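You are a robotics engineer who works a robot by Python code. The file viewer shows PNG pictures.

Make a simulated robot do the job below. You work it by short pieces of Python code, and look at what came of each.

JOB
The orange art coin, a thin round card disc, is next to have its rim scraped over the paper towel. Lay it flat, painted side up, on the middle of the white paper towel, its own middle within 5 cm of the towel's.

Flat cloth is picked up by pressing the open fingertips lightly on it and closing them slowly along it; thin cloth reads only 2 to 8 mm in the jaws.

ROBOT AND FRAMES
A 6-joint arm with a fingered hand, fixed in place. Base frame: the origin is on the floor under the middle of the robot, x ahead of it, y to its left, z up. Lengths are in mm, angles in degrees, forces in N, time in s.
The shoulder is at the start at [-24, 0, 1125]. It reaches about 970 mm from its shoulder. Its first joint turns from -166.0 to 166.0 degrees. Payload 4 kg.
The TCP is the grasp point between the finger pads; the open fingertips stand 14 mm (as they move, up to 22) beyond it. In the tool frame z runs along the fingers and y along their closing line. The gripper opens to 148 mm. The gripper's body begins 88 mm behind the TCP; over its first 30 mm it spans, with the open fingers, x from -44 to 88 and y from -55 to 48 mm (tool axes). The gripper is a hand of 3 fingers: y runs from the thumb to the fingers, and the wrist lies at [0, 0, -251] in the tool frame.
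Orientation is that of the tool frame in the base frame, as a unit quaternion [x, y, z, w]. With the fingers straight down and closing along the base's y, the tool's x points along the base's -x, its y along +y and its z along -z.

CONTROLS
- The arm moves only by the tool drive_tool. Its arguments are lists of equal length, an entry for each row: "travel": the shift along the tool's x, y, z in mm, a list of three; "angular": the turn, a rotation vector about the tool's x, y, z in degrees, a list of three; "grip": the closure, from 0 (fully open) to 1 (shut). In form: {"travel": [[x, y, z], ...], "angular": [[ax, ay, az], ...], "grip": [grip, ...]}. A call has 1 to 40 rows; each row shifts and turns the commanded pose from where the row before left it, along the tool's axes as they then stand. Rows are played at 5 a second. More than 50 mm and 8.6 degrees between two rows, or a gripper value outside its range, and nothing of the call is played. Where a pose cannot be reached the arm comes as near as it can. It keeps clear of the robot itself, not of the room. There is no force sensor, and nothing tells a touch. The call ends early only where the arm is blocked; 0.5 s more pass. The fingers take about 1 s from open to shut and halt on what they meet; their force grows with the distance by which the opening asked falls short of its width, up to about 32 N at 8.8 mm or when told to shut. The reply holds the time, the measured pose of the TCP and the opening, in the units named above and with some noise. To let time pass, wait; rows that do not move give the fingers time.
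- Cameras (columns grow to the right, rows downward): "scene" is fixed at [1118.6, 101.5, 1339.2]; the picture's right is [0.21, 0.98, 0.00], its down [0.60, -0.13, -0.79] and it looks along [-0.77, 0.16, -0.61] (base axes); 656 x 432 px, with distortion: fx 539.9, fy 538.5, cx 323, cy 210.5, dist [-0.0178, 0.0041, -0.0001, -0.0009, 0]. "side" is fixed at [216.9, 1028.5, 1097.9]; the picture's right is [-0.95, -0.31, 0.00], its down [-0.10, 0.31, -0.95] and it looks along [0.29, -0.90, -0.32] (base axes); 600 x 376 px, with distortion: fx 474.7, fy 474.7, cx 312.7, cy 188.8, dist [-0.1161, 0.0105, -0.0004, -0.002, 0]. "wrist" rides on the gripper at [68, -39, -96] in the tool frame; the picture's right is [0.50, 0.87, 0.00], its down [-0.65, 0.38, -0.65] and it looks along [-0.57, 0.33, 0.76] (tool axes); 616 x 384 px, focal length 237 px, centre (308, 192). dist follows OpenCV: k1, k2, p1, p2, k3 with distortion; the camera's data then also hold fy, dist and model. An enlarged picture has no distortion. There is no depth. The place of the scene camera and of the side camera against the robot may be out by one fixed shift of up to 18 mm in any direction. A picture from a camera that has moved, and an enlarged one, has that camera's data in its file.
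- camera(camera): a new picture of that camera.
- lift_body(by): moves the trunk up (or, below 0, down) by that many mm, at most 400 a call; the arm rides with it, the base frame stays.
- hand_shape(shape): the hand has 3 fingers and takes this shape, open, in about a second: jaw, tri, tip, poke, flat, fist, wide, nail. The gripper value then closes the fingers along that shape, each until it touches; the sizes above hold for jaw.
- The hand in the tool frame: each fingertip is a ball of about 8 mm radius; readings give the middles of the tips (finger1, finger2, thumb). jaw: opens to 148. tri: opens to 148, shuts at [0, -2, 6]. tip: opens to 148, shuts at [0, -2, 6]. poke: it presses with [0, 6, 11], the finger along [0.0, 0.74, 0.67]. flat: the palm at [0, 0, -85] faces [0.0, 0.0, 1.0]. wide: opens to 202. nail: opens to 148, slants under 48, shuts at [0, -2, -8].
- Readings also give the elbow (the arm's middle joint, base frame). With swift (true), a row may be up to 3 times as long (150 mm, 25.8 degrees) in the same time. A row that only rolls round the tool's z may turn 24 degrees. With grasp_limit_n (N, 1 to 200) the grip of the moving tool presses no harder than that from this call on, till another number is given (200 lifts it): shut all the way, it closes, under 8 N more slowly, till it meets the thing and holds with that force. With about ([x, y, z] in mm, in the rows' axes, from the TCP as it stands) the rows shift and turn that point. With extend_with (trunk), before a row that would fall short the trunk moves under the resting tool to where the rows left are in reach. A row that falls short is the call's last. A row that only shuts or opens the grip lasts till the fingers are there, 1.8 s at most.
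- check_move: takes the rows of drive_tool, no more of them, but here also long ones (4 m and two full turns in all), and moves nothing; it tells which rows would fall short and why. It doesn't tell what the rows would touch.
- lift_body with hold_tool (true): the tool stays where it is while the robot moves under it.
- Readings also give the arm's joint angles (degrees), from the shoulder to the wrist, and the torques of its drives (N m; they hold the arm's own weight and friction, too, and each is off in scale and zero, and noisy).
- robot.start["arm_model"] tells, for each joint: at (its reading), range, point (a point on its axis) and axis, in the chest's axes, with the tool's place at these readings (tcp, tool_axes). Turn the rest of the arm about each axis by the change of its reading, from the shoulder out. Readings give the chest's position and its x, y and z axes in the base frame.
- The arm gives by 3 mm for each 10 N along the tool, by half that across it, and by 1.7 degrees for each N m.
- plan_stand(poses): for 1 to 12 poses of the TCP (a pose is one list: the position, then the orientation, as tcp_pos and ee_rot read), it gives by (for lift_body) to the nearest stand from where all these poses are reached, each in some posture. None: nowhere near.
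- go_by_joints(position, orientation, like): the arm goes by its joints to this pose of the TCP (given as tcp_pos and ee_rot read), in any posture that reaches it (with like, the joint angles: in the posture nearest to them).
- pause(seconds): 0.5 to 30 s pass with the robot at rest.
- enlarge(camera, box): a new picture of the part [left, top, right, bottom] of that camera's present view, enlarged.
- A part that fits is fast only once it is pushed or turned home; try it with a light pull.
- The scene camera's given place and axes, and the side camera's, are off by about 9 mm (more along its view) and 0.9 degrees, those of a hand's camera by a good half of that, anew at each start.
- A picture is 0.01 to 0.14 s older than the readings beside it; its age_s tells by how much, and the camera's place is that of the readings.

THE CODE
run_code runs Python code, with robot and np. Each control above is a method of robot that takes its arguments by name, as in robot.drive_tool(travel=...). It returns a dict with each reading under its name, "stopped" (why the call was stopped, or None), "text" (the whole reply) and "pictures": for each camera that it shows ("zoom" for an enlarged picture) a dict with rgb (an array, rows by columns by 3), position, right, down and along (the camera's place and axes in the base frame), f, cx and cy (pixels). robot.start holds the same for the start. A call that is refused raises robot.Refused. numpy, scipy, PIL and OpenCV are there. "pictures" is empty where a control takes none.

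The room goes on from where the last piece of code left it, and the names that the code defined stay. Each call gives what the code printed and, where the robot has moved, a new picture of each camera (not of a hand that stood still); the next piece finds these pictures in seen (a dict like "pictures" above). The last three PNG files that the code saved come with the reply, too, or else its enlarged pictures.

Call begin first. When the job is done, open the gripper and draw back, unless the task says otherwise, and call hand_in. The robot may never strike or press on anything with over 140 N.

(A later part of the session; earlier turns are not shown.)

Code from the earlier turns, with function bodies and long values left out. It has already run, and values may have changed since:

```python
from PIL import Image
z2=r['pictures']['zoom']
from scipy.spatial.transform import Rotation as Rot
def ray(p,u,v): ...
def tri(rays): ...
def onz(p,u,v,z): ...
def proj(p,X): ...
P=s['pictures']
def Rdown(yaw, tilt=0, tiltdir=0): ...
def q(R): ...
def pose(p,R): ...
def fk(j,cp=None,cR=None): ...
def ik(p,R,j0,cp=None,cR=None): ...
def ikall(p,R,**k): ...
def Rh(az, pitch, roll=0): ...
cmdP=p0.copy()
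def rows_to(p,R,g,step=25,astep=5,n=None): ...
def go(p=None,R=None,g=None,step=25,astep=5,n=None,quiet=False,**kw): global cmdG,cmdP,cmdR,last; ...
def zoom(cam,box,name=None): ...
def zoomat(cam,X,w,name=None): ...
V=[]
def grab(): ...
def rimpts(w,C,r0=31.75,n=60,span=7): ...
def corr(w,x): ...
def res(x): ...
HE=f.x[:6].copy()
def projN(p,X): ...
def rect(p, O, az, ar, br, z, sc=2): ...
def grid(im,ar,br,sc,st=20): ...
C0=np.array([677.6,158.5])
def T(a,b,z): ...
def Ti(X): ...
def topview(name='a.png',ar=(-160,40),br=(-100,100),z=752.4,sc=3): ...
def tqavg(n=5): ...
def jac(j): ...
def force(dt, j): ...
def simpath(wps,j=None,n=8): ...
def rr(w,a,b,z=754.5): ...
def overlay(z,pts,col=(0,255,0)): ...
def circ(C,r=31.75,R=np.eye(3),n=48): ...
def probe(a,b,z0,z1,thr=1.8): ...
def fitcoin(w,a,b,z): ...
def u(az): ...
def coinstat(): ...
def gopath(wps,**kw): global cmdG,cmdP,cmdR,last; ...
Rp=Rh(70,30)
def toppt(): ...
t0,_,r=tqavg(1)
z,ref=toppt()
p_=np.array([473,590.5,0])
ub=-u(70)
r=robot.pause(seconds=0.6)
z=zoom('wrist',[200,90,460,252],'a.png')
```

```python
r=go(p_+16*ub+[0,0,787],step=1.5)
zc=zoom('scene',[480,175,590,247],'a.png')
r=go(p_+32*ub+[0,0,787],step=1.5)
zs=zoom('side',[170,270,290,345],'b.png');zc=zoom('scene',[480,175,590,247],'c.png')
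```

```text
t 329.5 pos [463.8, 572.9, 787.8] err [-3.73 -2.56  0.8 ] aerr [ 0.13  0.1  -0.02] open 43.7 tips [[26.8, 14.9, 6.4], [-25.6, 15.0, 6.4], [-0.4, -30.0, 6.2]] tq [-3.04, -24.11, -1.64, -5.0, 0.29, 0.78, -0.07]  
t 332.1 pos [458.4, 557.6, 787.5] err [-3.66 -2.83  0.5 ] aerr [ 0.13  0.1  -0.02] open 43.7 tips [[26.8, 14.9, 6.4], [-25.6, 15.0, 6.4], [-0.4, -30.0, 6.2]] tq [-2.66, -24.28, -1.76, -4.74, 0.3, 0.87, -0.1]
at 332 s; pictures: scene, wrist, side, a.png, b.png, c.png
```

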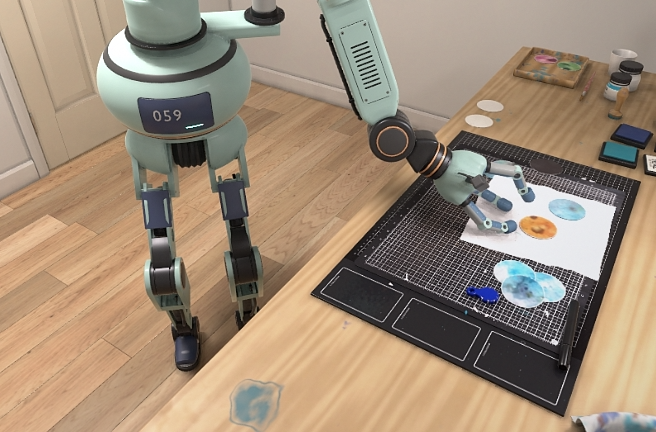

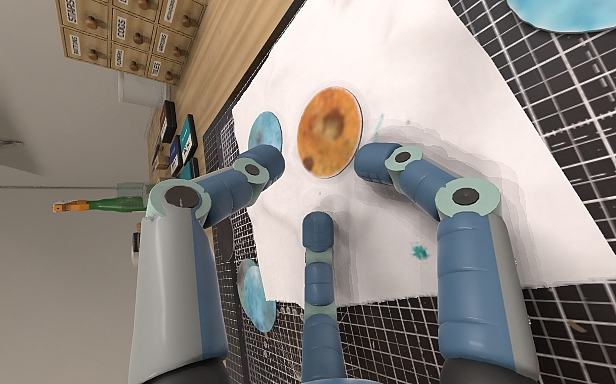

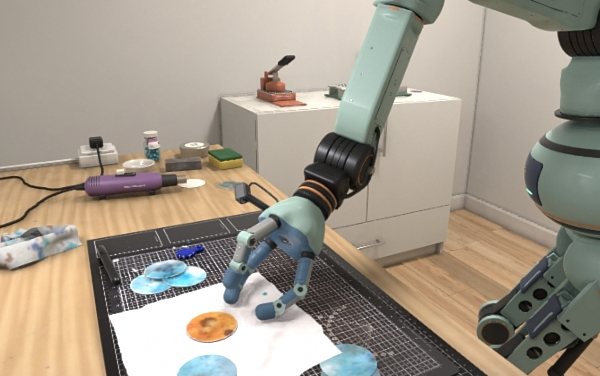

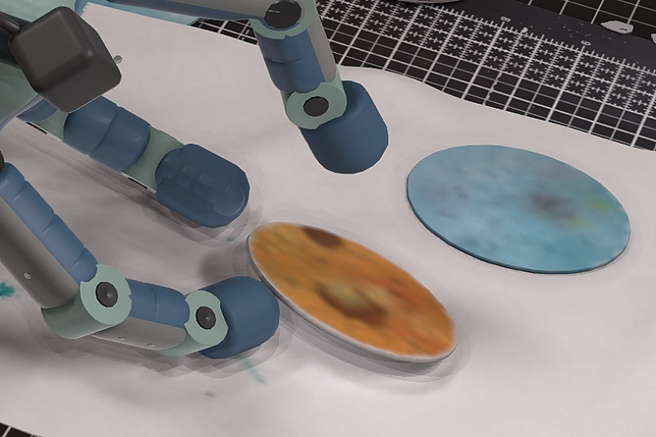

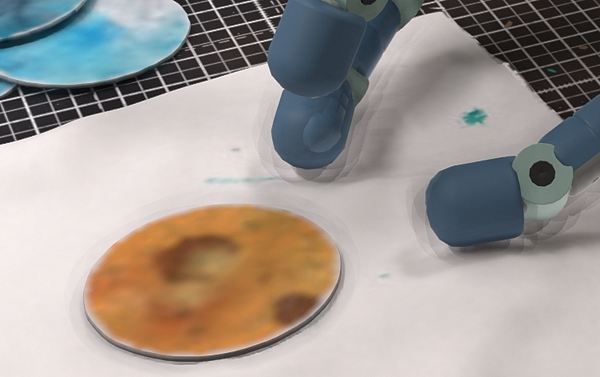

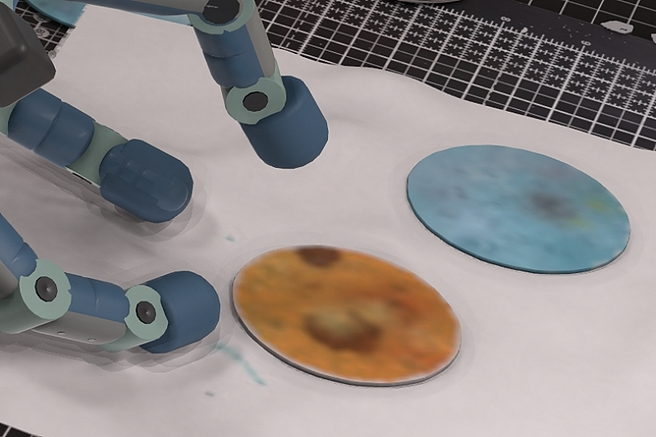

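```python
go(p_+45*ub+[0,0,850],step=10,quiet=True)
go([480,380,950],Rh(60,35),g=0.0,step=25,quiet=True)
go([470,200,1000],Rh(45,45),step=30,grasp_limit_n=200)
robot.pause(seconds=2)
zf=zoom('scene',[430,140,650,320],'a.png')
im=zf['rgb'].astype(int);m=(im[...,0]-im[...,2]>50)&(im[...,0]-im[...,1]>25);m[:100]=0;m[300:]=0;m[:,:200]=0;m[:,500:]=0
ys,xs=np.nonzero(m);cX=onz(zf,xs.mean(),ys.mean(),752)
cs=np.array([onz(zf,*uv,751) for uv in [(171,240),(507,340),(551,162),(256,85)]])
print('coin',cX,'towel middle',cs.mean(0),'off',np.linalg.norm((cX-cs.mean(0))[:2]),'to blue coin',np.linalg.norm((cX-onz(zf,431,168,752))[:2]))
out=[]
for c in('scene','side'):
    n_=robot.camera(camera=c)['pictures'][c]['rgb'].astype(float);o_=P[c]['rgb'].astype(float)
    d=np.abs(n_*o_.mean()/n_.mean()-o_).max(2);out.append(np.clip(d*3,0,255).astype(np.uint8)[:376,:656])
Image.fromarray(np.hstack(out)).save('b.png')
```

```text
t 337.9 pos [468.4, 194.0, 999.0] err [-1.6 -6.  -1. ] aerr [0.12 0.21 0.18] open 147.7 tips [[71.6, 40.5, 5.5], [-71.0, 40.6, 6.3], [0.1, -81.7, 5.5]] tq [-0.89, -14.92, -1.8, -5.17, 0.37, 0.57, -0.04]  
coin [496.95 609.64 752.  ] towel middle [483.57 621.99 751.  ] off 18.206265933079163 to blue coin 83.99941541145866
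at 340 s; pictures: scene, wrist, side, a.png, b.png
```

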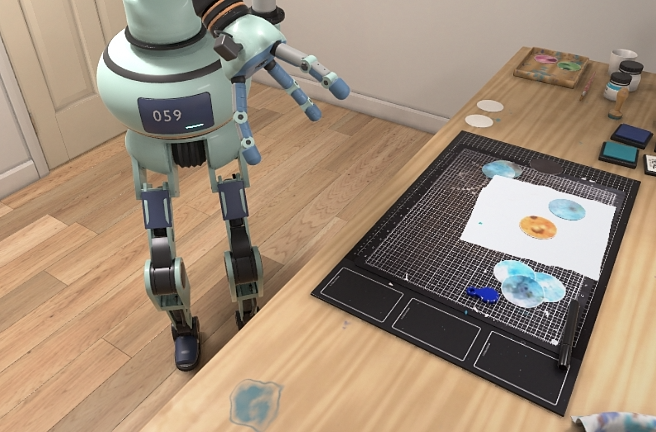

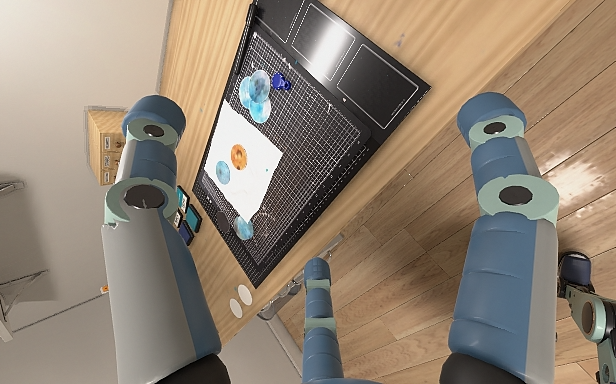

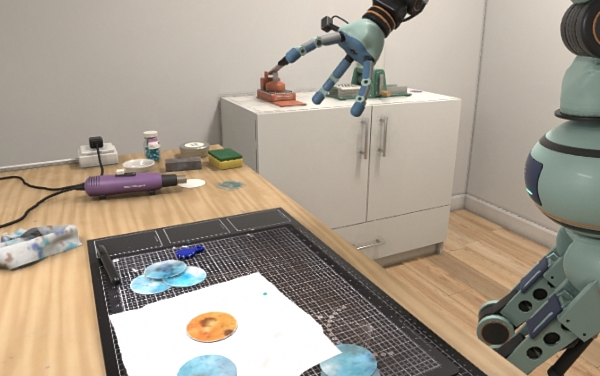

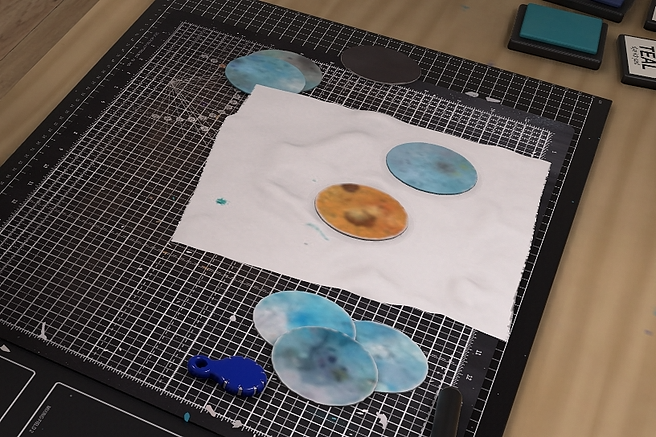

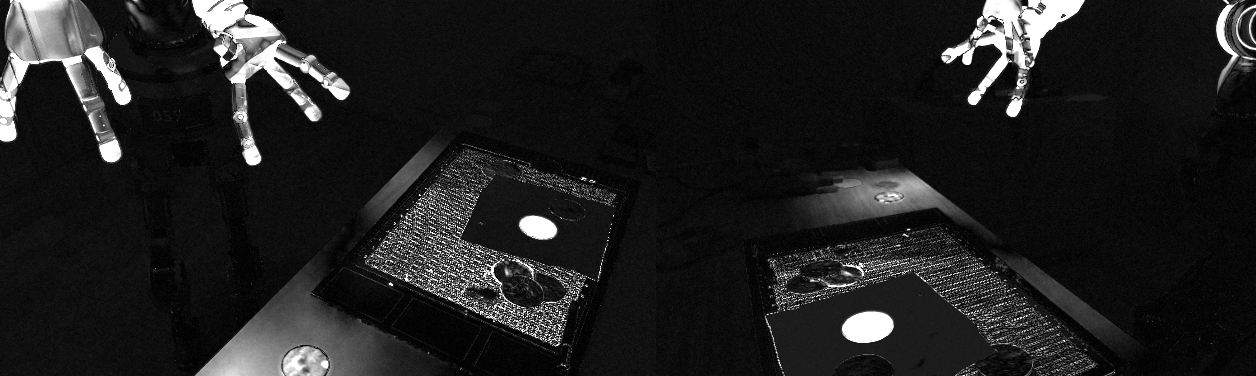

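```python
zn=zoom('scene',[370,230,540,342])
ar=(-10,200);br=(-340,-150)
i0=grid(rect(z2,C0,45,ar,br,752,3),ar,br,3);i1=grid(rect(zn,C0,45,ar,br,752,3),ar,br,3)
Image.fromarray(np.hstack([i0,i1])).save('a.png')
i2=[grid(rect(w_,C0,45,ar,br,757,3),ar,br,3) for w_ in (corr(V[2],HE),corr(V[6],HE))]
Image.fromarray(np.hstack(i2)).save('b.png')
zoom('scene',[380,262,430,295],'c.png');
```

```text
at 340 s; pictures: a.png, b.png, c.png
```

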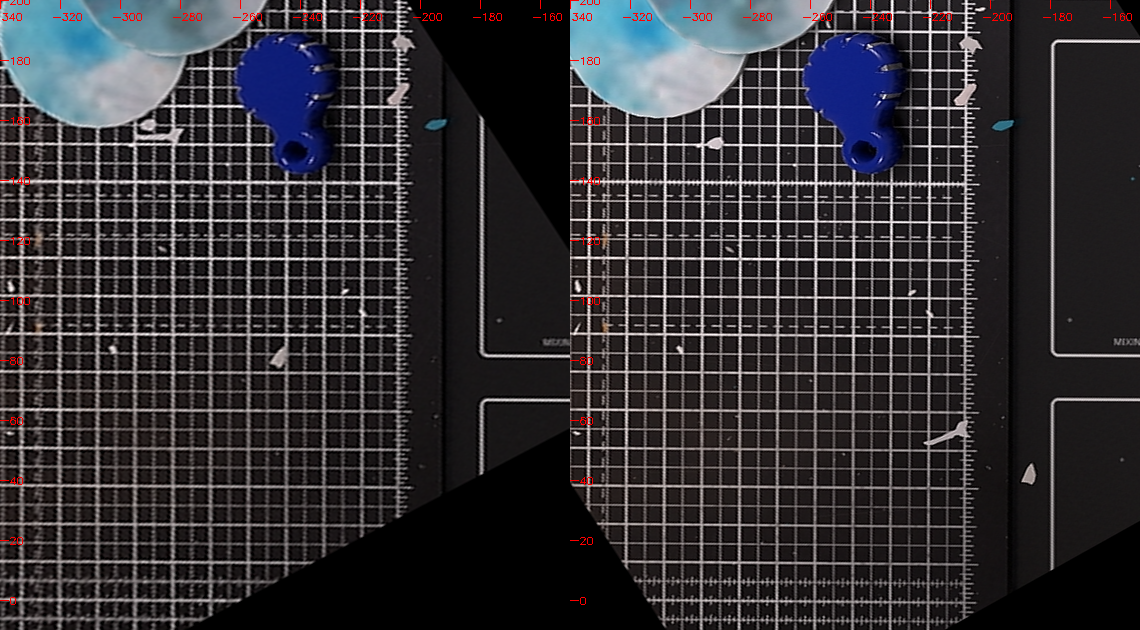

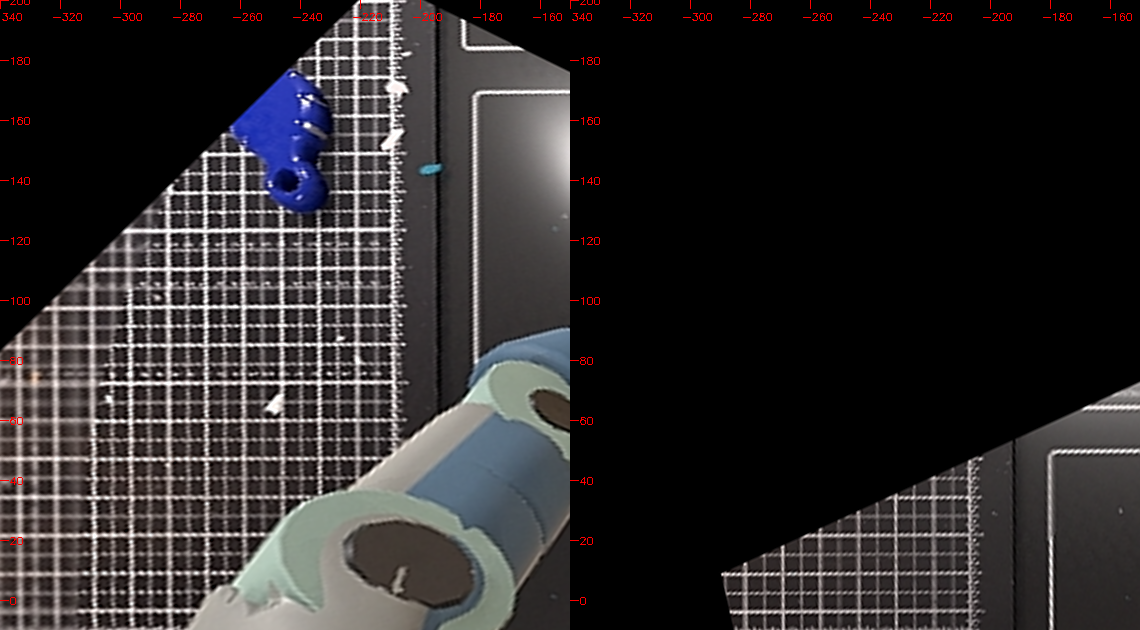

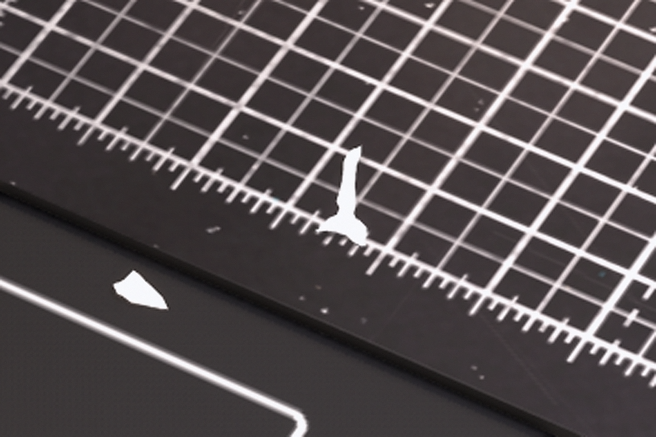

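```python
for az in (45,75,105,135):
    print(az);simpath([(T(27,-187,850),Rh(az,88)),(T(27,-187,760),Rh(az,90)),(T(66,-247,765),Rh(az,90))],n=12)
```

```text
45
[564.46 309.82 850.  ] j [-28.  56.   0.  61.  -4.  54. 164.] maxstep 23.1 err 0.0 J5 -4.0 106.0 J6 13.0 54.0
[564.46 309.82 760.  ] j [-27.  67.   0.  54.  -4.  52. 165.] maxstep 1.0 err 0.0 J5 -4.0 -4.0 J6 52.0 54.0
[549.61 379.82 765.  ] j [-33.  72.   0.  43.  -5.  59. 170.] maxstep 1.2 err 0.0 J5 -5.0 -4.0 J6 53.0 59.0
75
[564.46 309.82 850.  ] j [-27.  57.   0.  60.  -2.  55. 133.] maxstep 17.6 err 0.0 J5 -2.0 104.0 J6 17.0 55.0
[564.46 309.82 760.  ] j [-27.  67.   0.  54.  -4.  52. 135.] maxstep 1.0 err 0.0 J5 -4.0 -3.0 J6 52.0 55.0
[549.61 379.82 765.  ] j [-33.  72.   0.  43.  -5.  59. 140.] maxstep 1.2 err 0.0 J5 -5.0 -4.0 J6 53.0 59.0
105
[564.46 309.82 850.  ] j [-27.  57.   0.  59.  -2.  57. 103.] maxstep 15.3 err 0.0 J5 -2.0 101.0 J6 20.0 57.0
[564.46 309.82 760.  ] j [-27.  67.   0.  54.  -4.  52. 105.] maxstep 0.9 err 0.0 J5 -4.0 -2.0 J6 52.0 56.0
[549.61 379.82 765.  ] j [-33.  72.   0.  43.  -5.  59. 110.] maxstep 1.2 err 0.0 J5 -5.0 -4.0 J6 53.0 59.0
135
[564.46 309.82 850.  ] j [-27.  58.   0.  57.  -2.  59.  73.] maxstep 14.2 err 0.0 J5 -2.0 100.0 J6 23.0 59.0
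[564.46 309.82 760.  ] j [-27.  67.   0.  54.  -4.  52.  75.] maxstep 0.8 err 0.0 J5 -4.0 -2.0 J6 52.0 58.0
[549.61 379.82 765.  ] j [-33.  72.   0.  43.  -5.  59.  80.] maxstep 1.2 err 0.0 J5 -5.0 -4.0 J6 53.0 59.0
at 340 s; pictures: none, as the robot has not moved
```

```python
Rn=Rh(105,90)
# resync the commanded pose bookkeeping by moving and noting the offset
go(T(20,-190,900),Rh(80,70),step=20,astep=3,quiet=True)
go(T(30,-195,830),Rn,step=12,astep=3)
r=robot.hand_shape(shape='nail');cmdG=0.
robot.pause(seconds=0.5)
wS=corr(robot.camera(camera='wrist')['pictures']['wrist'],HE)
u_,v_=proj(wS,T(33,-200,757));print(u_,v_)
zS=corr(zoom('wrist',[u_-60,v_-38,u_+60,v_+38],'a.png'),HE)
ar=(0,80);br=(-240,-160)
Image.fromarray(grid(rect(zS,C0,45,ar,br,757,8),ar,br,8,10)).save('b.png')
r=go(g=0.85,n=5,grasp_limit_n=5);r=robot.pause(seconds=0.7);print(r['opening'],r['fingertips'])
zs=zoomat('side',cmdP+[0,0,10],90,'c.png')
```

```text
t 345.8 pos [561.2, 314.7, 832.1] err [ 0.27 -2.9   2.1 ] aerr [-0.04  0.34  0.17] open 147.7 tips [[71.6, 40.5, 5.5], [-71.0, 40.6, 6.3], [0.1, -81.7, 5.5]] tq [-2.46, -25.19, -1.58, -6.81, 0.11, -0.16, -0.03]  
307.4494704191092 123.44814584087858
t 351.7 pos [561.2, 314.6, 832.5] err [ 0.27 -3.    2.5 ] aerr [-0.03  0.23  0.06] open 22.7 tips [[16.0, 10.0, -9.5], [-16.1, 8.7, -9.1], [-0.1, -18.5, -7.1]] tq [-2.39, -25.24, -1.6, -6.7, 0.12, -0.17, -0.05]  
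22.5 [[16.1, 10.0, -8.3], [-17.3, 9.9, -8.0], [-0.2, -20.5, -7.4]]
at 352 s; pictures: scene, wrist, side, a.png, b.png, c.png
```

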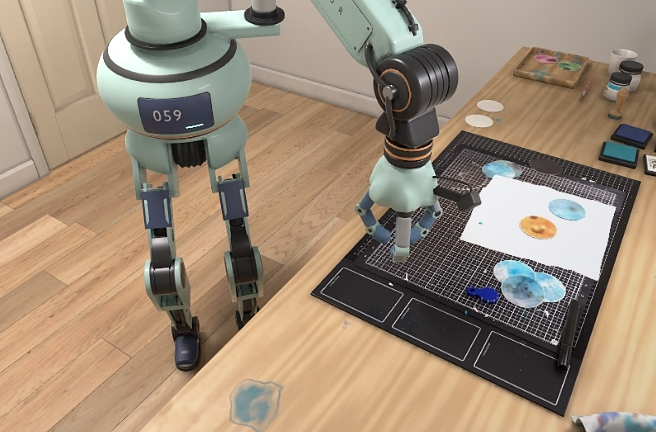

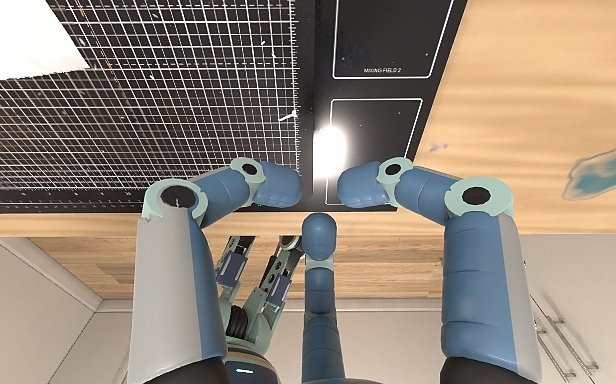

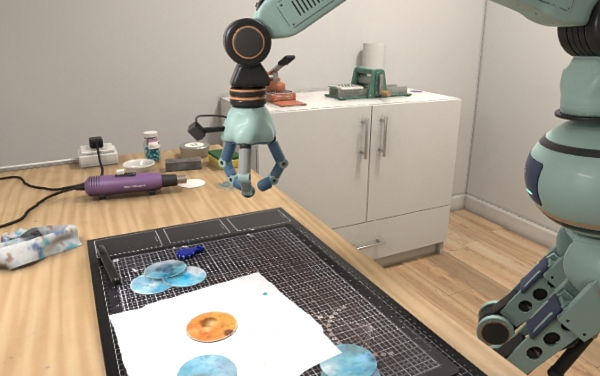

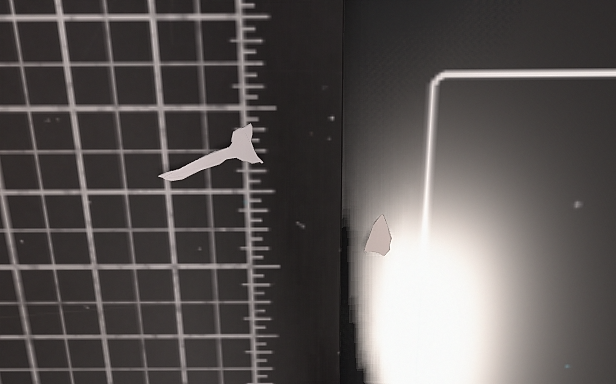

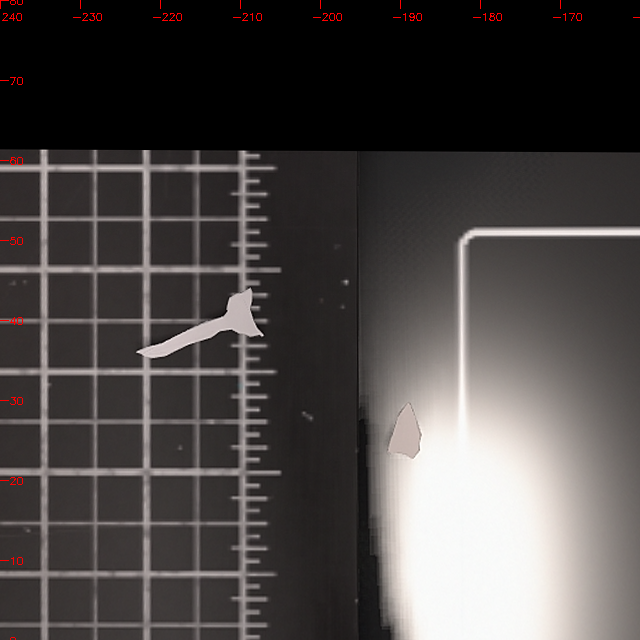

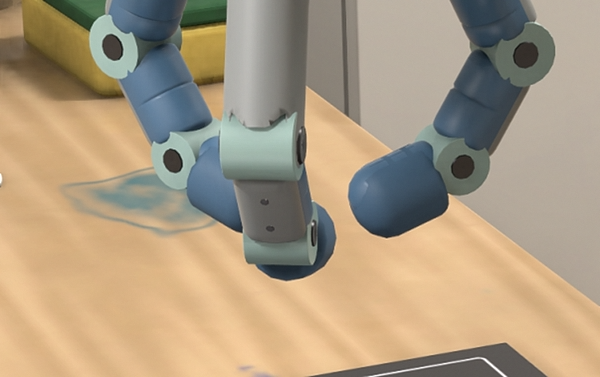

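```python
def goto_meas(X,R=None,it=2,**k):
    r=go(X,R,quiet=True,**k)
    for i in range(it):
        e=np.array(r['tcp_pos'])-X;e[2]=0
        if np.linalg.norm(e)<0.8: break
        r=go(cmdP-e*0.8,quiet=True)
    return r
Rn=Rh(65,90)
go(T(38.5,-214,790),Rn,g=0.82,step=8,astep=5)
r=goto_meas(T(38.5,-214,768),step=5);print(Ti(r['tcp_pos']),Ti(cmdP))
w=corr(zoom('wrist',[240,130,400,230],'a.png'),HE)
a_,b_,_=Ti(cmdP)
zc_,t0=probe(a_,b_,764,752,thr=2.0);print(last['fingertips'])
w=corr(zoom('wrist',[240,130,400,230],'b.png'),HE)
zs=zoom('side',[215,205,285,249],'c.png')
```

```text
t 354.7 pos [551.6, 334.4, 791.9] err [-1.9  -2.64  1.9 ] aerr [-0.06  0.25  0.29] open 25.8 tips [[17.8, 11.5, -8.6], [-17.5, 11.1, -8.5], [-0.3, -21.2, -7.7]] tq [-2.5, -25.23, -1.77, -6.78, 0.18, -0.11, -0.07]  
[  37.9  -214.11  769.2 ] [  41.52 -214.87  768.  ]
763.0 [  39.03 -212.56  765.3 ] [-0.56 -0.37  1.17]
762.0 [  38.33 -215.1   763.6 ] [ 0.03  0.27 -0.4 ]
761.0 [  38.75 -214.25  762.5 ] [-0.34 -0.29 -0.07]
760.0 [  38.33 -212.7   760.9 ] [-0.44 -0.43  0.21]
759.0 [  37.62 -214.39  759.9 ] [ 0.1   0.28 -0.37]
758.0 [  37.62 -214.25  760.5 ] [-0.76 -0.06  0.42]
757.0 [  38.47 -212.84  758.3 ] [-0.37 -0.54  0.16]
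756.0 [  38.75 -213.97  756.5 ] [ 0.25  0.14 -0.68]
755.0 [  38.82 -213.9   756.7 ] [ 0.28 -0.1  -0.54]
754.0 [  38.82 -214.04  756.3 ] [-0.11 -0.11  1.3 ]
753.0 [  38.33 -213.69  756.  ] [-0.76 -1.02  5.21]
[[18.3, 10.4, -7.8], [-17.7, 10.1, -7.9], [-0.3, -21.2, -7.7]]
at 363 s; pictures: scene, wrist, side, a.png, b.png, c.png
```

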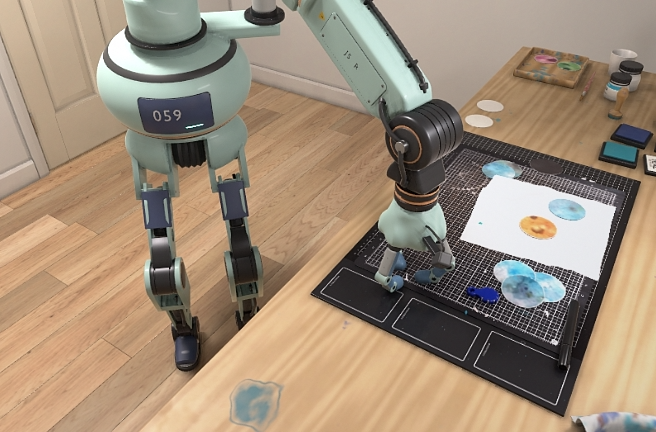

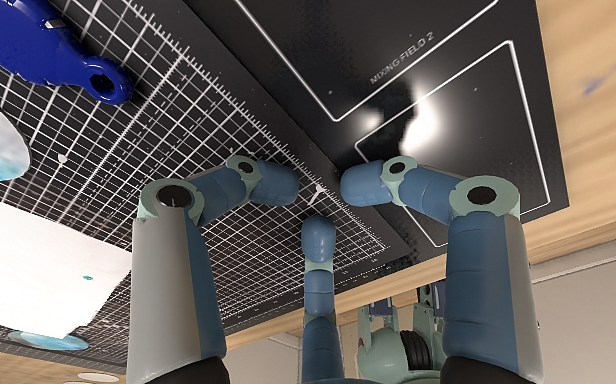

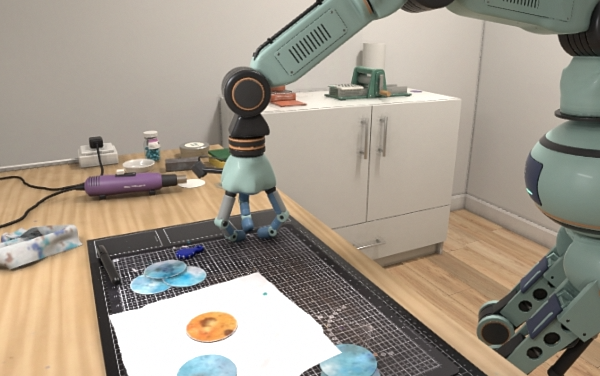

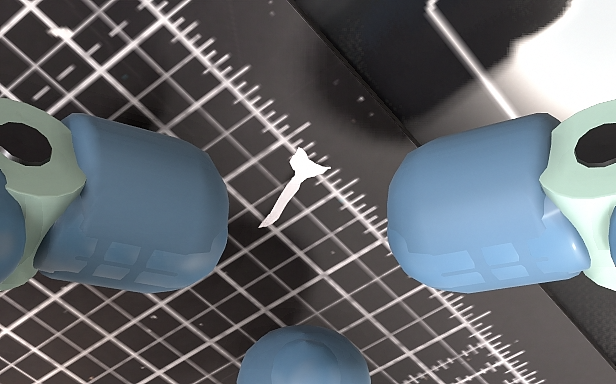

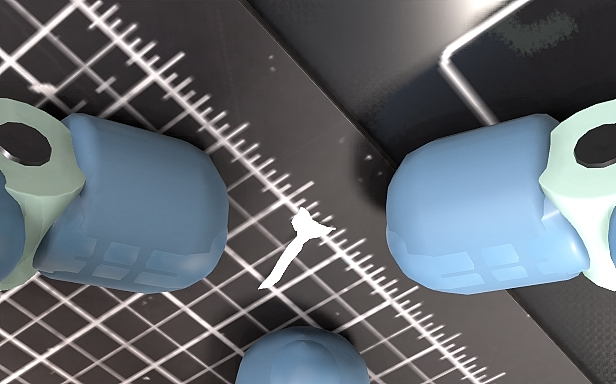

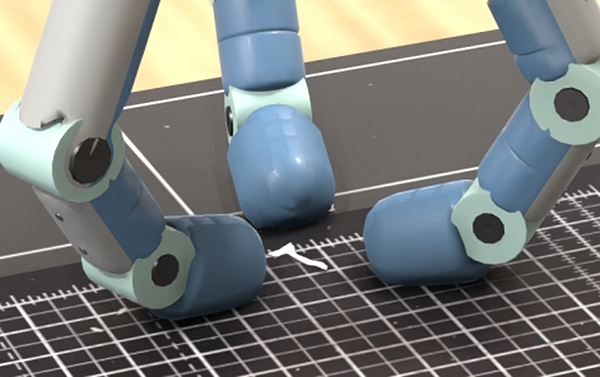

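```python
go(cmdP+[0,0,0.6],quiet=True)
r=go(g=1.0,n=1,grasp_limit_n=5);r=robot.pause(seconds=1.5);print(r['opening'],r['fingertips'],force(np.array(r['joint torques'])-t0,r['joint angles']))
zs=zoom('side',[215,205,285,249],'a.png')
pL=cmdP.copy()
r=go(cmdP+[0,0,16],step=4)
w=zoom('wrist',[240,130,400,230],'b.png')
zs=zoom('side',[215,205,285,249],'c.png')
```

```text
t 364.2 pos [553.4, 336.9, 755.6] err [-1.62 -2.9   2.  ] aerr [-0.06  0.25  0.4 ] open 14.2 tips [[11.1, 6.8, -8.6], [-11.7, 6.9, -8.0], [-1.0, -13.8, -8.4]] tq [-2.46, -24.05, -1.89, -5.64, 0.07, -0.16, -0.02]  
3.5 [[8.5, 5.2, -8.3], [-8.6, 4.3, -7.9], [0.0, -10.6, -8.2]] [-0.18 -0.09  2.52]
t 367.0 pos [553.1, 337.1, 769.8] err [-1.92 -2.7   0.2 ] aerr [-0.06  0.25  0.4 ] open 0.1 tips [[6.7, 4.6, -7.0], [-7.1, 3.7, -6.5], [0.3, -7.4, -7.3]] tq [-2.62, -25.85, -1.94, -6.06, 0.11, -0.2, -0.03]
at 367 s; pictures: scene, wrist, side, a.png, b.png, c.png
```

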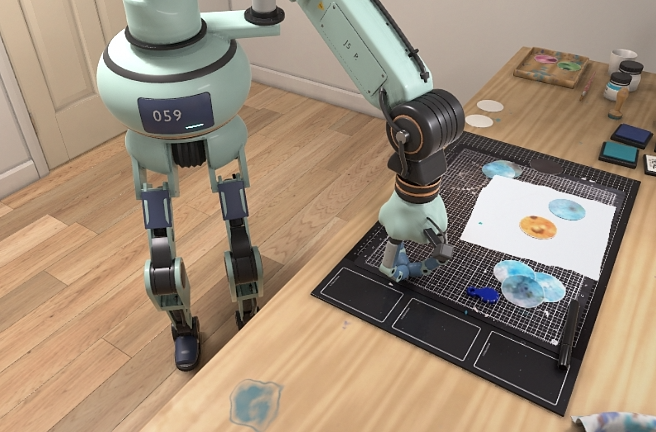

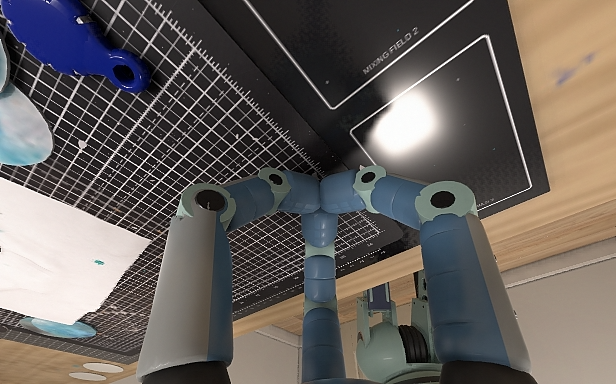

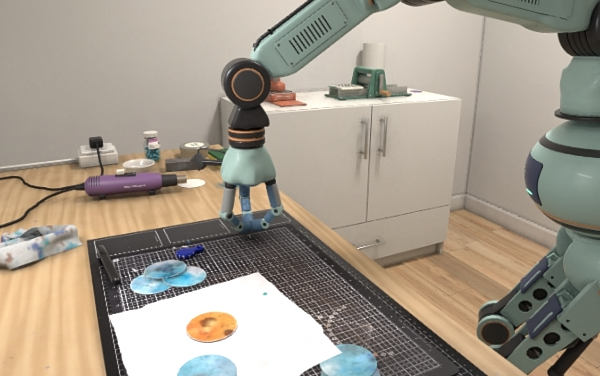

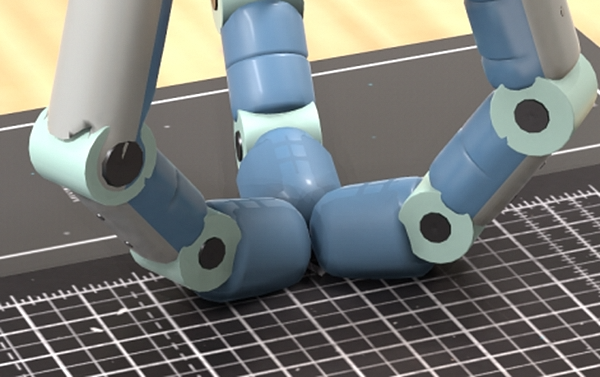

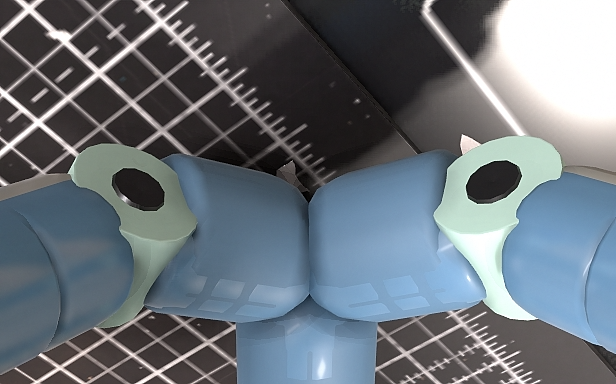

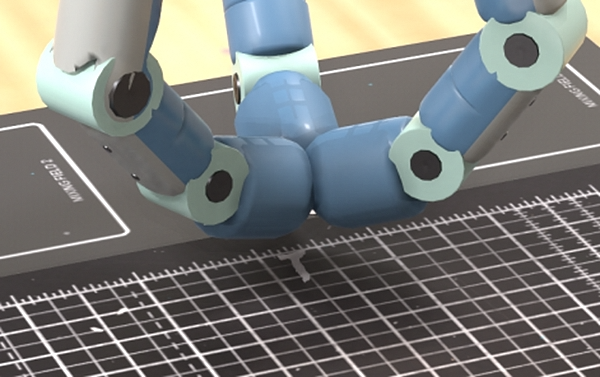

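```python
def Rlean(az,lean,ldir):
    ax=np.array([np.sin(np.radians(ldir)),-np.cos(np.radians(ldir)),0])
    return Rot.from_rotvec(ax*np.radians(lean)).as_matrix()@Rh(az,90)
Rk=Rlean(165,12,-15)
simpath([(T(10,-190,815),Rk),(T(30,-190,760),Rk),(T(125,-255,760),Rk)],n=10)
go(T(30,-200,800),step=10,quiet=True)
go(T(10,-190,815),Rk,step=10,astep=6,quiet=True)
def look(a,b,name,half=40):
    robot.pause(seconds=0.5)
    w=corr(robot.camera(camera='wrist')['pictures']['wrist'],HE)
    ar=(int(a-half),int(a+half));br=(int(b-half),int(b+half));sc=8 if half<=40 else 5
    u_,v_=proj(w,T(a,b,757));u_=np.clip(u_,90,526);v_=np.clip(v_,56,328)
    z=corr(zoom('wrist',[u_-90,v_-56,u_+90,v_+56]),HE)
    Image.fromarray(grid(rect(z,C0,45,ar,br,757,sc),ar,br,sc,10)).save(name)
look(35,-205,'a.png')
zn=zoom('scene',[370,245,450,298])
ar=(10,90);br=(-245,-165)
Image.fromarray(grid(rect(zn,C0,45,ar,br,752,8),ar,br,8,10)).save('b.png')
```

```text
[550.32 299.92 815.  ] j [-31.  53.   0.  76. -21.  38.  61.] maxstep 9.2 err 0.0 J5 -21.0 -6.0 J6 38.0 54.0
[564.46 314.06 760.  ] j [-31.  62.   0.  67. -21.  38.  61.] maxstep 1.0 err 0.0 J5 -21.0 -21.0 J6 37.0 38.0
[585.68 427.2  760.  ] j [-38.  86.   0.  15. -15.  66.  58.] maxstep 14.6 err 0.0 J5 -20.0 -15.0 J6 39.0 66.0
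at 373 s; pictures: scene, wrist, side, a.png, b.png
```

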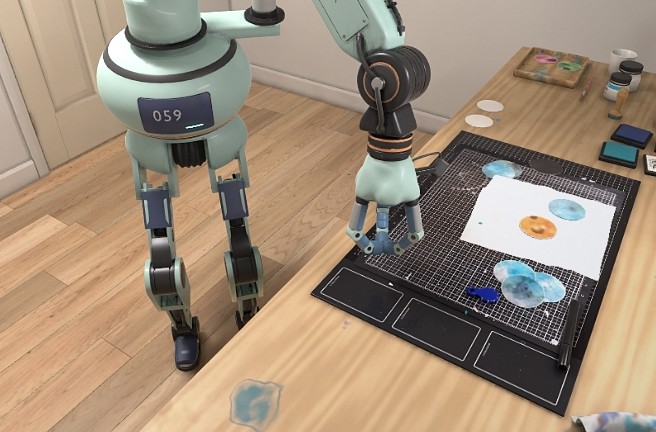

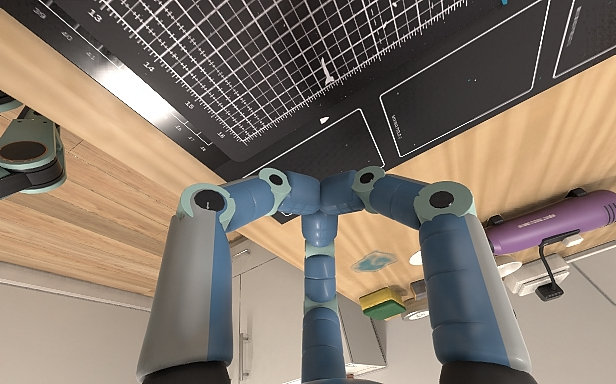

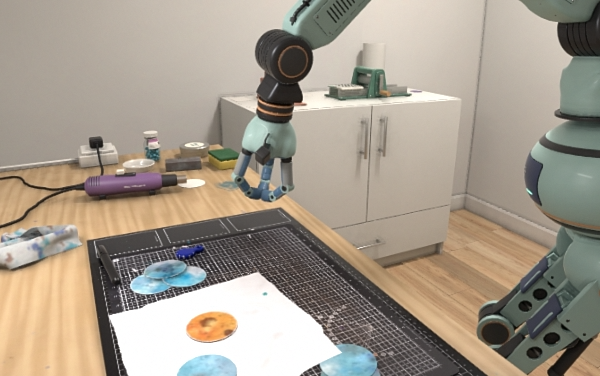

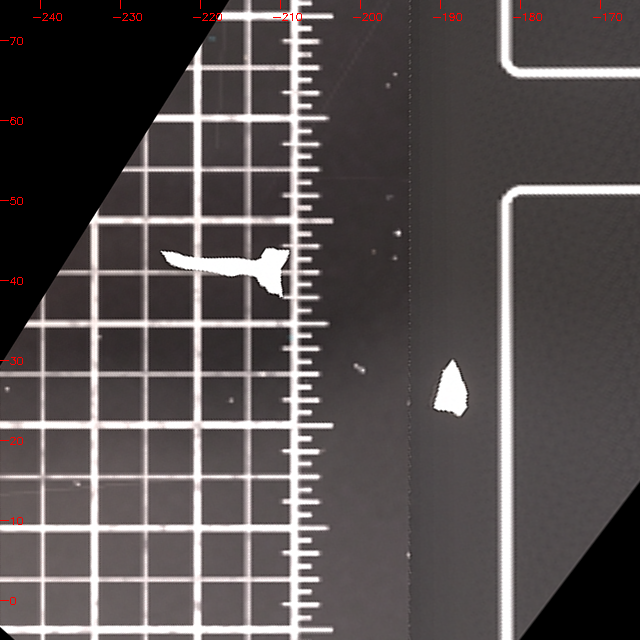

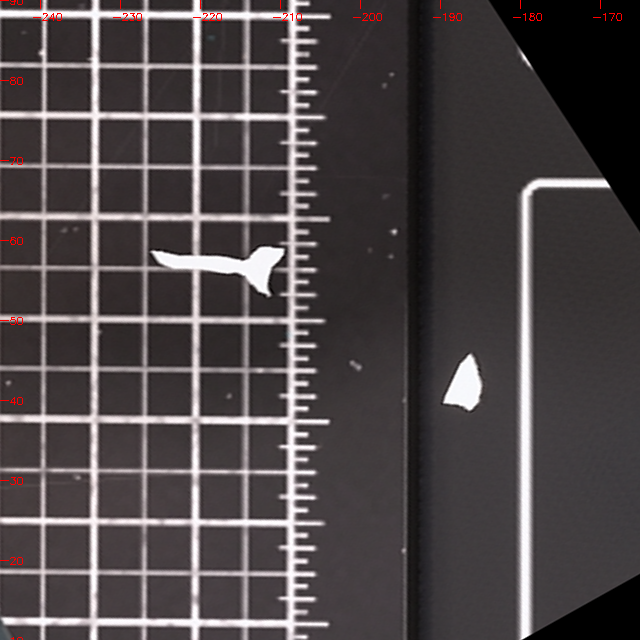

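```python
Rk=Rlean(152,11,-28)
def ab(az): return np.array([np.cos(np.radians(az-45)),-np.sin(np.radians(az-45))])
pu=np.array([41.5,-217])-11*ab(75)
tc=pu-14*ab(152)
te=np.array([105,-274])-14*ab(152)
simpath([(T(*tc,780),Rk),(T(*tc,758),Rk),(T(*te,758),Rk)],n=10)
r=goto_meas(T(*tc,770),Rk,step=8);print(Ti(r['tcp_pos']),tc)
a_,b_,_=Ti(cmdP)
zc_,t0=probe(a_,b_,763,750,thr=1.5)
zs=zoom('side',[215,205,285,249],'a.png')
r=go(cmdP+38*u(84),step=2.5);print(force(np.array(r['joint torques'])-t0,r['joint angles']))
zs=zoom('side',[200,215,270,259],'b.png');zc=zoom('scene',[385,245,465,298],'c.png')
```

```text
[563.02 324.09 780.  ] j [-32.  62.   0.  63. -19.  45.  73.] maxstep 2.2 err 0.0 J5 -20.0 -19.0 J6 38.0 45.0
[563.02 324.09 758.  ] j [-32.  65.   0.  61. -20.  44.  73.] maxstep 0.3 err 0.0 J5 -20.0 -19.0 J6 44.0 45.0
[570.46 419.92 758.  ] j [-38.  82.   0.  25. -16.  64.  73.] maxstep 7.1 err 0.0 J5 -20.0 -16.0 J6 45.0 64.0
[  35.78 -198.84  770.2 ] [  36.07 -198.11]
762.0 [  34.58 -197.21  763.  ] [-0.39 -0.07  0.12]
761.0 [  34.44 -197.78  761.8 ] [-0.42 -0.41  0.48]
760.0 [  35.   -197.49  760.9 ] [-0.54 -0.54  0.11]
759.0 [  34.08 -197.99  761.1 ] [-0.48 -0.14  0.45]
758.0 [  35.99 -197.64  759.5 ] [-0.22  0.23 -0.32]
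757.0 [  36.77 -198.7   759.4 ] [0.21 0.83 0.37]
756.0 [  36.63 -199.12  759.2 ] [1.14 1.89 2.89]
t 382.9 pos [567.1, 361.2, 758.9] err [-1.42 -3.55  2.9 ] aerr [-0.05  0.06  0.45] open 0.1 tips [[5.4, 3.3, -8.0], [-7.0, 3.7, -7.5], [0.0, -6.9, -8.0]] tq [-3.68, -23.99, -1.76, -6.18, 0.24, -0.28, -0.02]  
[-1.25  1.49  1.98]
at 383 s; pictures: scene, wrist, side, a.png, b.png, c.png
```

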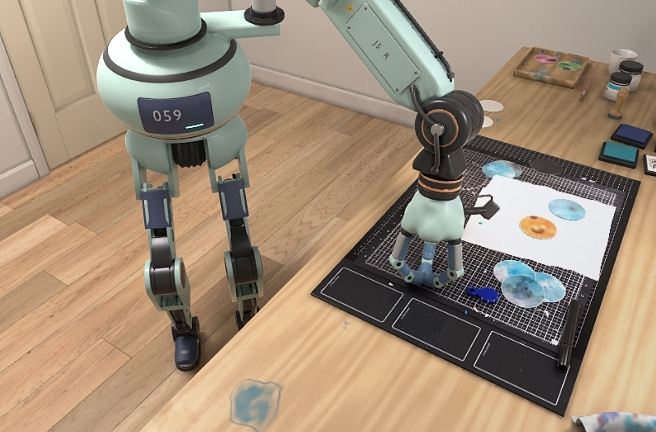

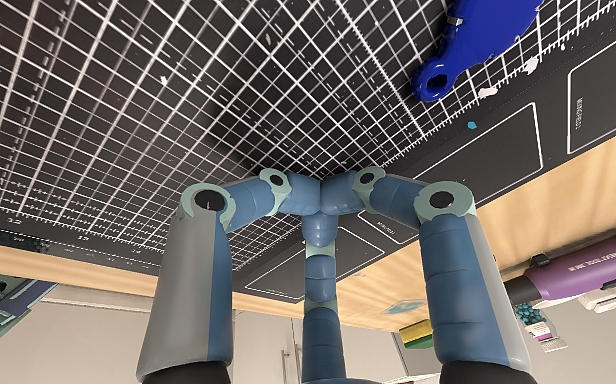

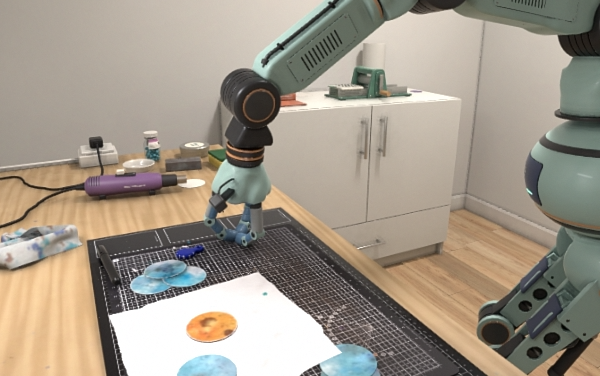

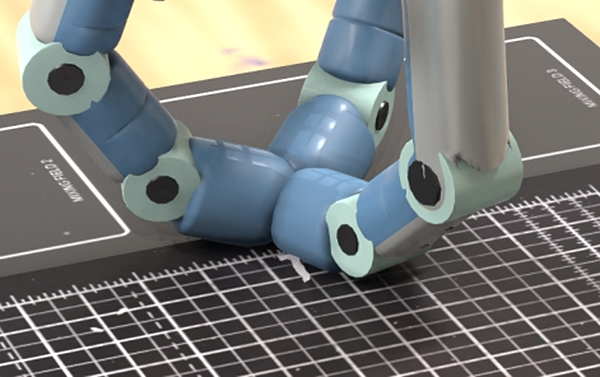

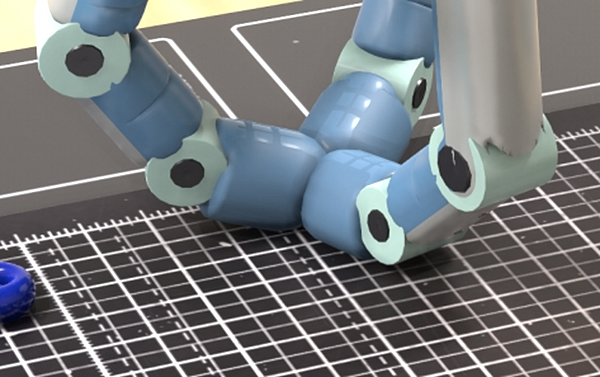

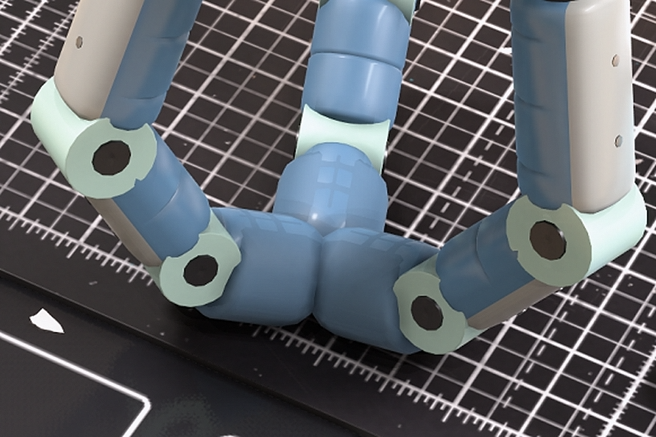

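```python
pK=cmdP.copy()
go(cmdP+[0,0,12],step=4,quiet=True)
go(T(10,-215,830),step=12,quiet=True)
robot.pause(seconds=0.5)
zn=zoom('scene',[375,235,485,308],'a.png')
ar=(10,130);br=(-290,-170)
Image.fromarray(grid(rect(zn,C0,45,ar,br,752,5),ar,br,5,10)).save('b.png')
```

```text
at 386 s; pictures: scene, wrist, side, a.png, b.png
```

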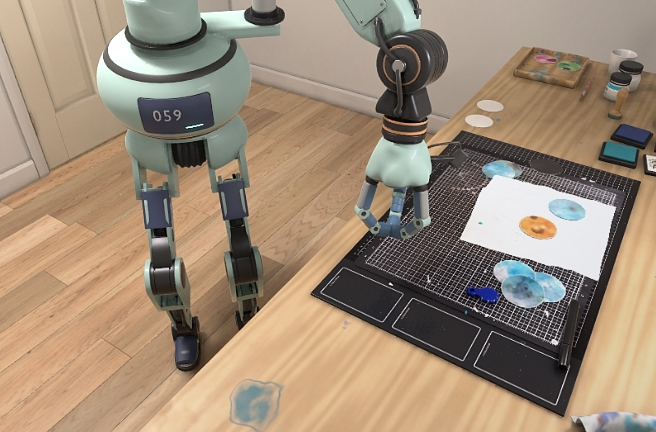

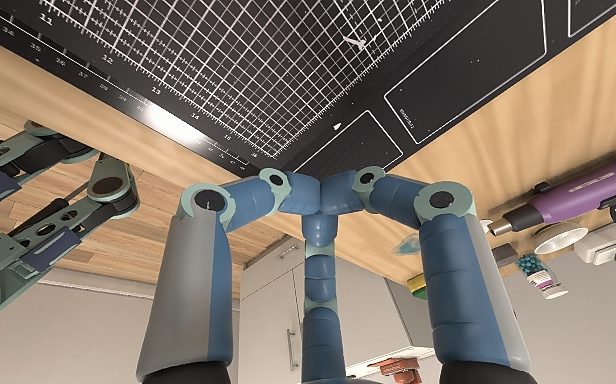

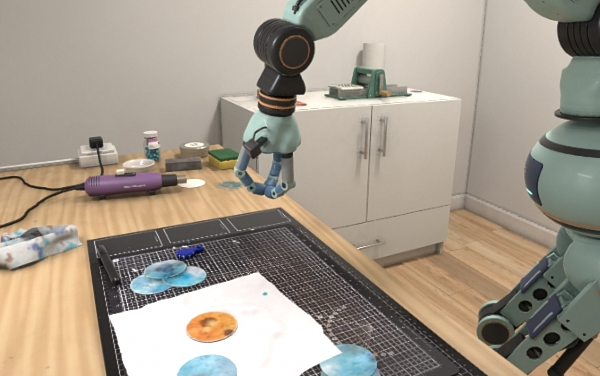

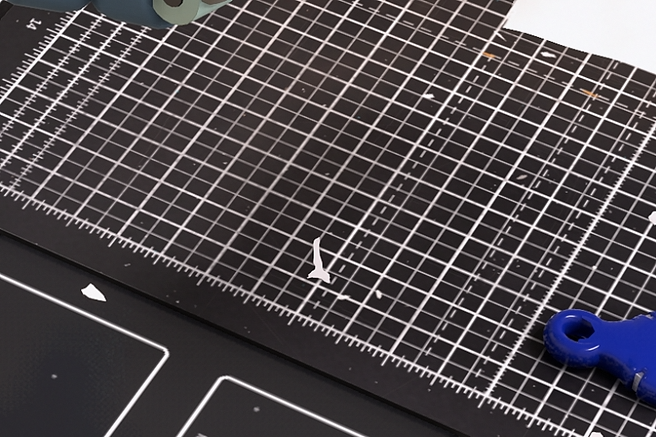

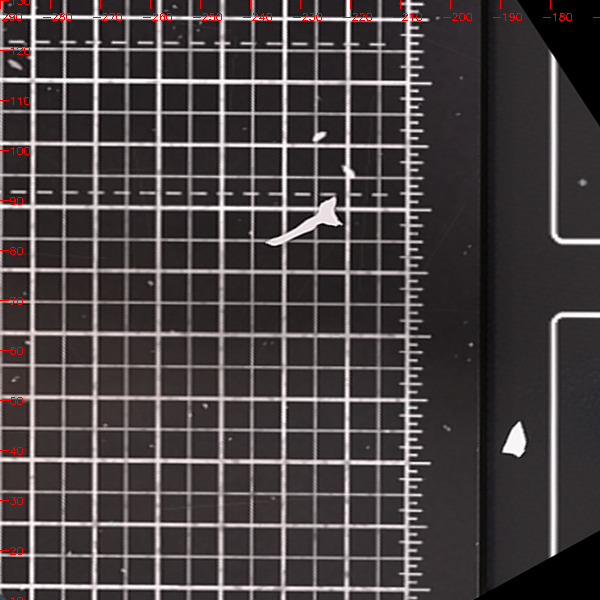

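```python
def push(S,ndir,dist,back=11,rr=15):
    Rk=Rlean(ndir+90,11,ndir-90)
    tc=np.array(S)-back*ab(ndir)-rr*ab(ndir+90);te=tc+dist*ab(ndir)
    j=simpath([(T(*tc,790),Rk),(T(*tc,758),Rk),(T(*te,758),Rk)],n=10)
    assert np.linalg.norm(fk(j)[0]-T(*te,758))<1 and j[3]>12
    go(T(*tc,790),Rk,step=12,quiet=True)
    r=goto_meas(T(*tc,766),Rk,step=8)
    a_,b_,_=Ti(cmdP)
    zc_,t0=probe(a_,b_,761,752,thr=1.5);assert zc_ is not None
    go(cmdP+dist*u(ndir),step=2.5,quiet=True)
    go(cmdP-3*u(ndir)+[0,0,4],step=2,quiet=True)
    go(cmdP+[0,0,20],step=6,quiet=True)
    go(T(10,-235,830),step=15,quiet=True);robot.pause(seconds=0.5)
def sceneview():
    zn=zoom('scene',[385,235,505,314],'a.png')
    ar=(20,180);br=(-320,-170)
    Image.fromarray(grid(rect(zn,C0,45,ar,br,752,4),ar,br,4,10)).save('b.png')
push((70,-228.5),98,68,back=12)
sceneview()
```

```text
[582.05 359.78 790.  ] j [-32.  64.   0.  57. -12.  43.  32.] maxstep 4.7 err 0.0 J5 -20.0 -12.0 J6 42.0 43.0
[582.05 359.78 758.  ] j [-32.  67.   0.  55. -13.  41.  32.] maxstep 0.4 err 0.0 J5 -13.0 -12.0 J6 41.0 43.0
[572.58 427.11 758.  ] j [-37.  75.   0.  39. -13.  51.  36.] maxstep 2.1 err 0.0 J5 -13.0 -13.0 J6 42.0 51.0
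760.0 [  74.88 -210.65  759.3 ] [ 0.11 -0.17 -0.01]
759.0 [  73.04 -210.51  759.7 ] [-0.06 -0.2  -0.14]
758.0 [  73.19 -209.37  758.4 ] [ 0.99 -0.13 -0.81]
757.0 [  73.19 -209.37  758.2 ] [0.55 0.04 0.89]
756.0 [  73.19 -209.37  758.  ] [-1.45 -0.58  5.17]
at 404 s; pictures: scene, wrist, side, a.png, b.png
```

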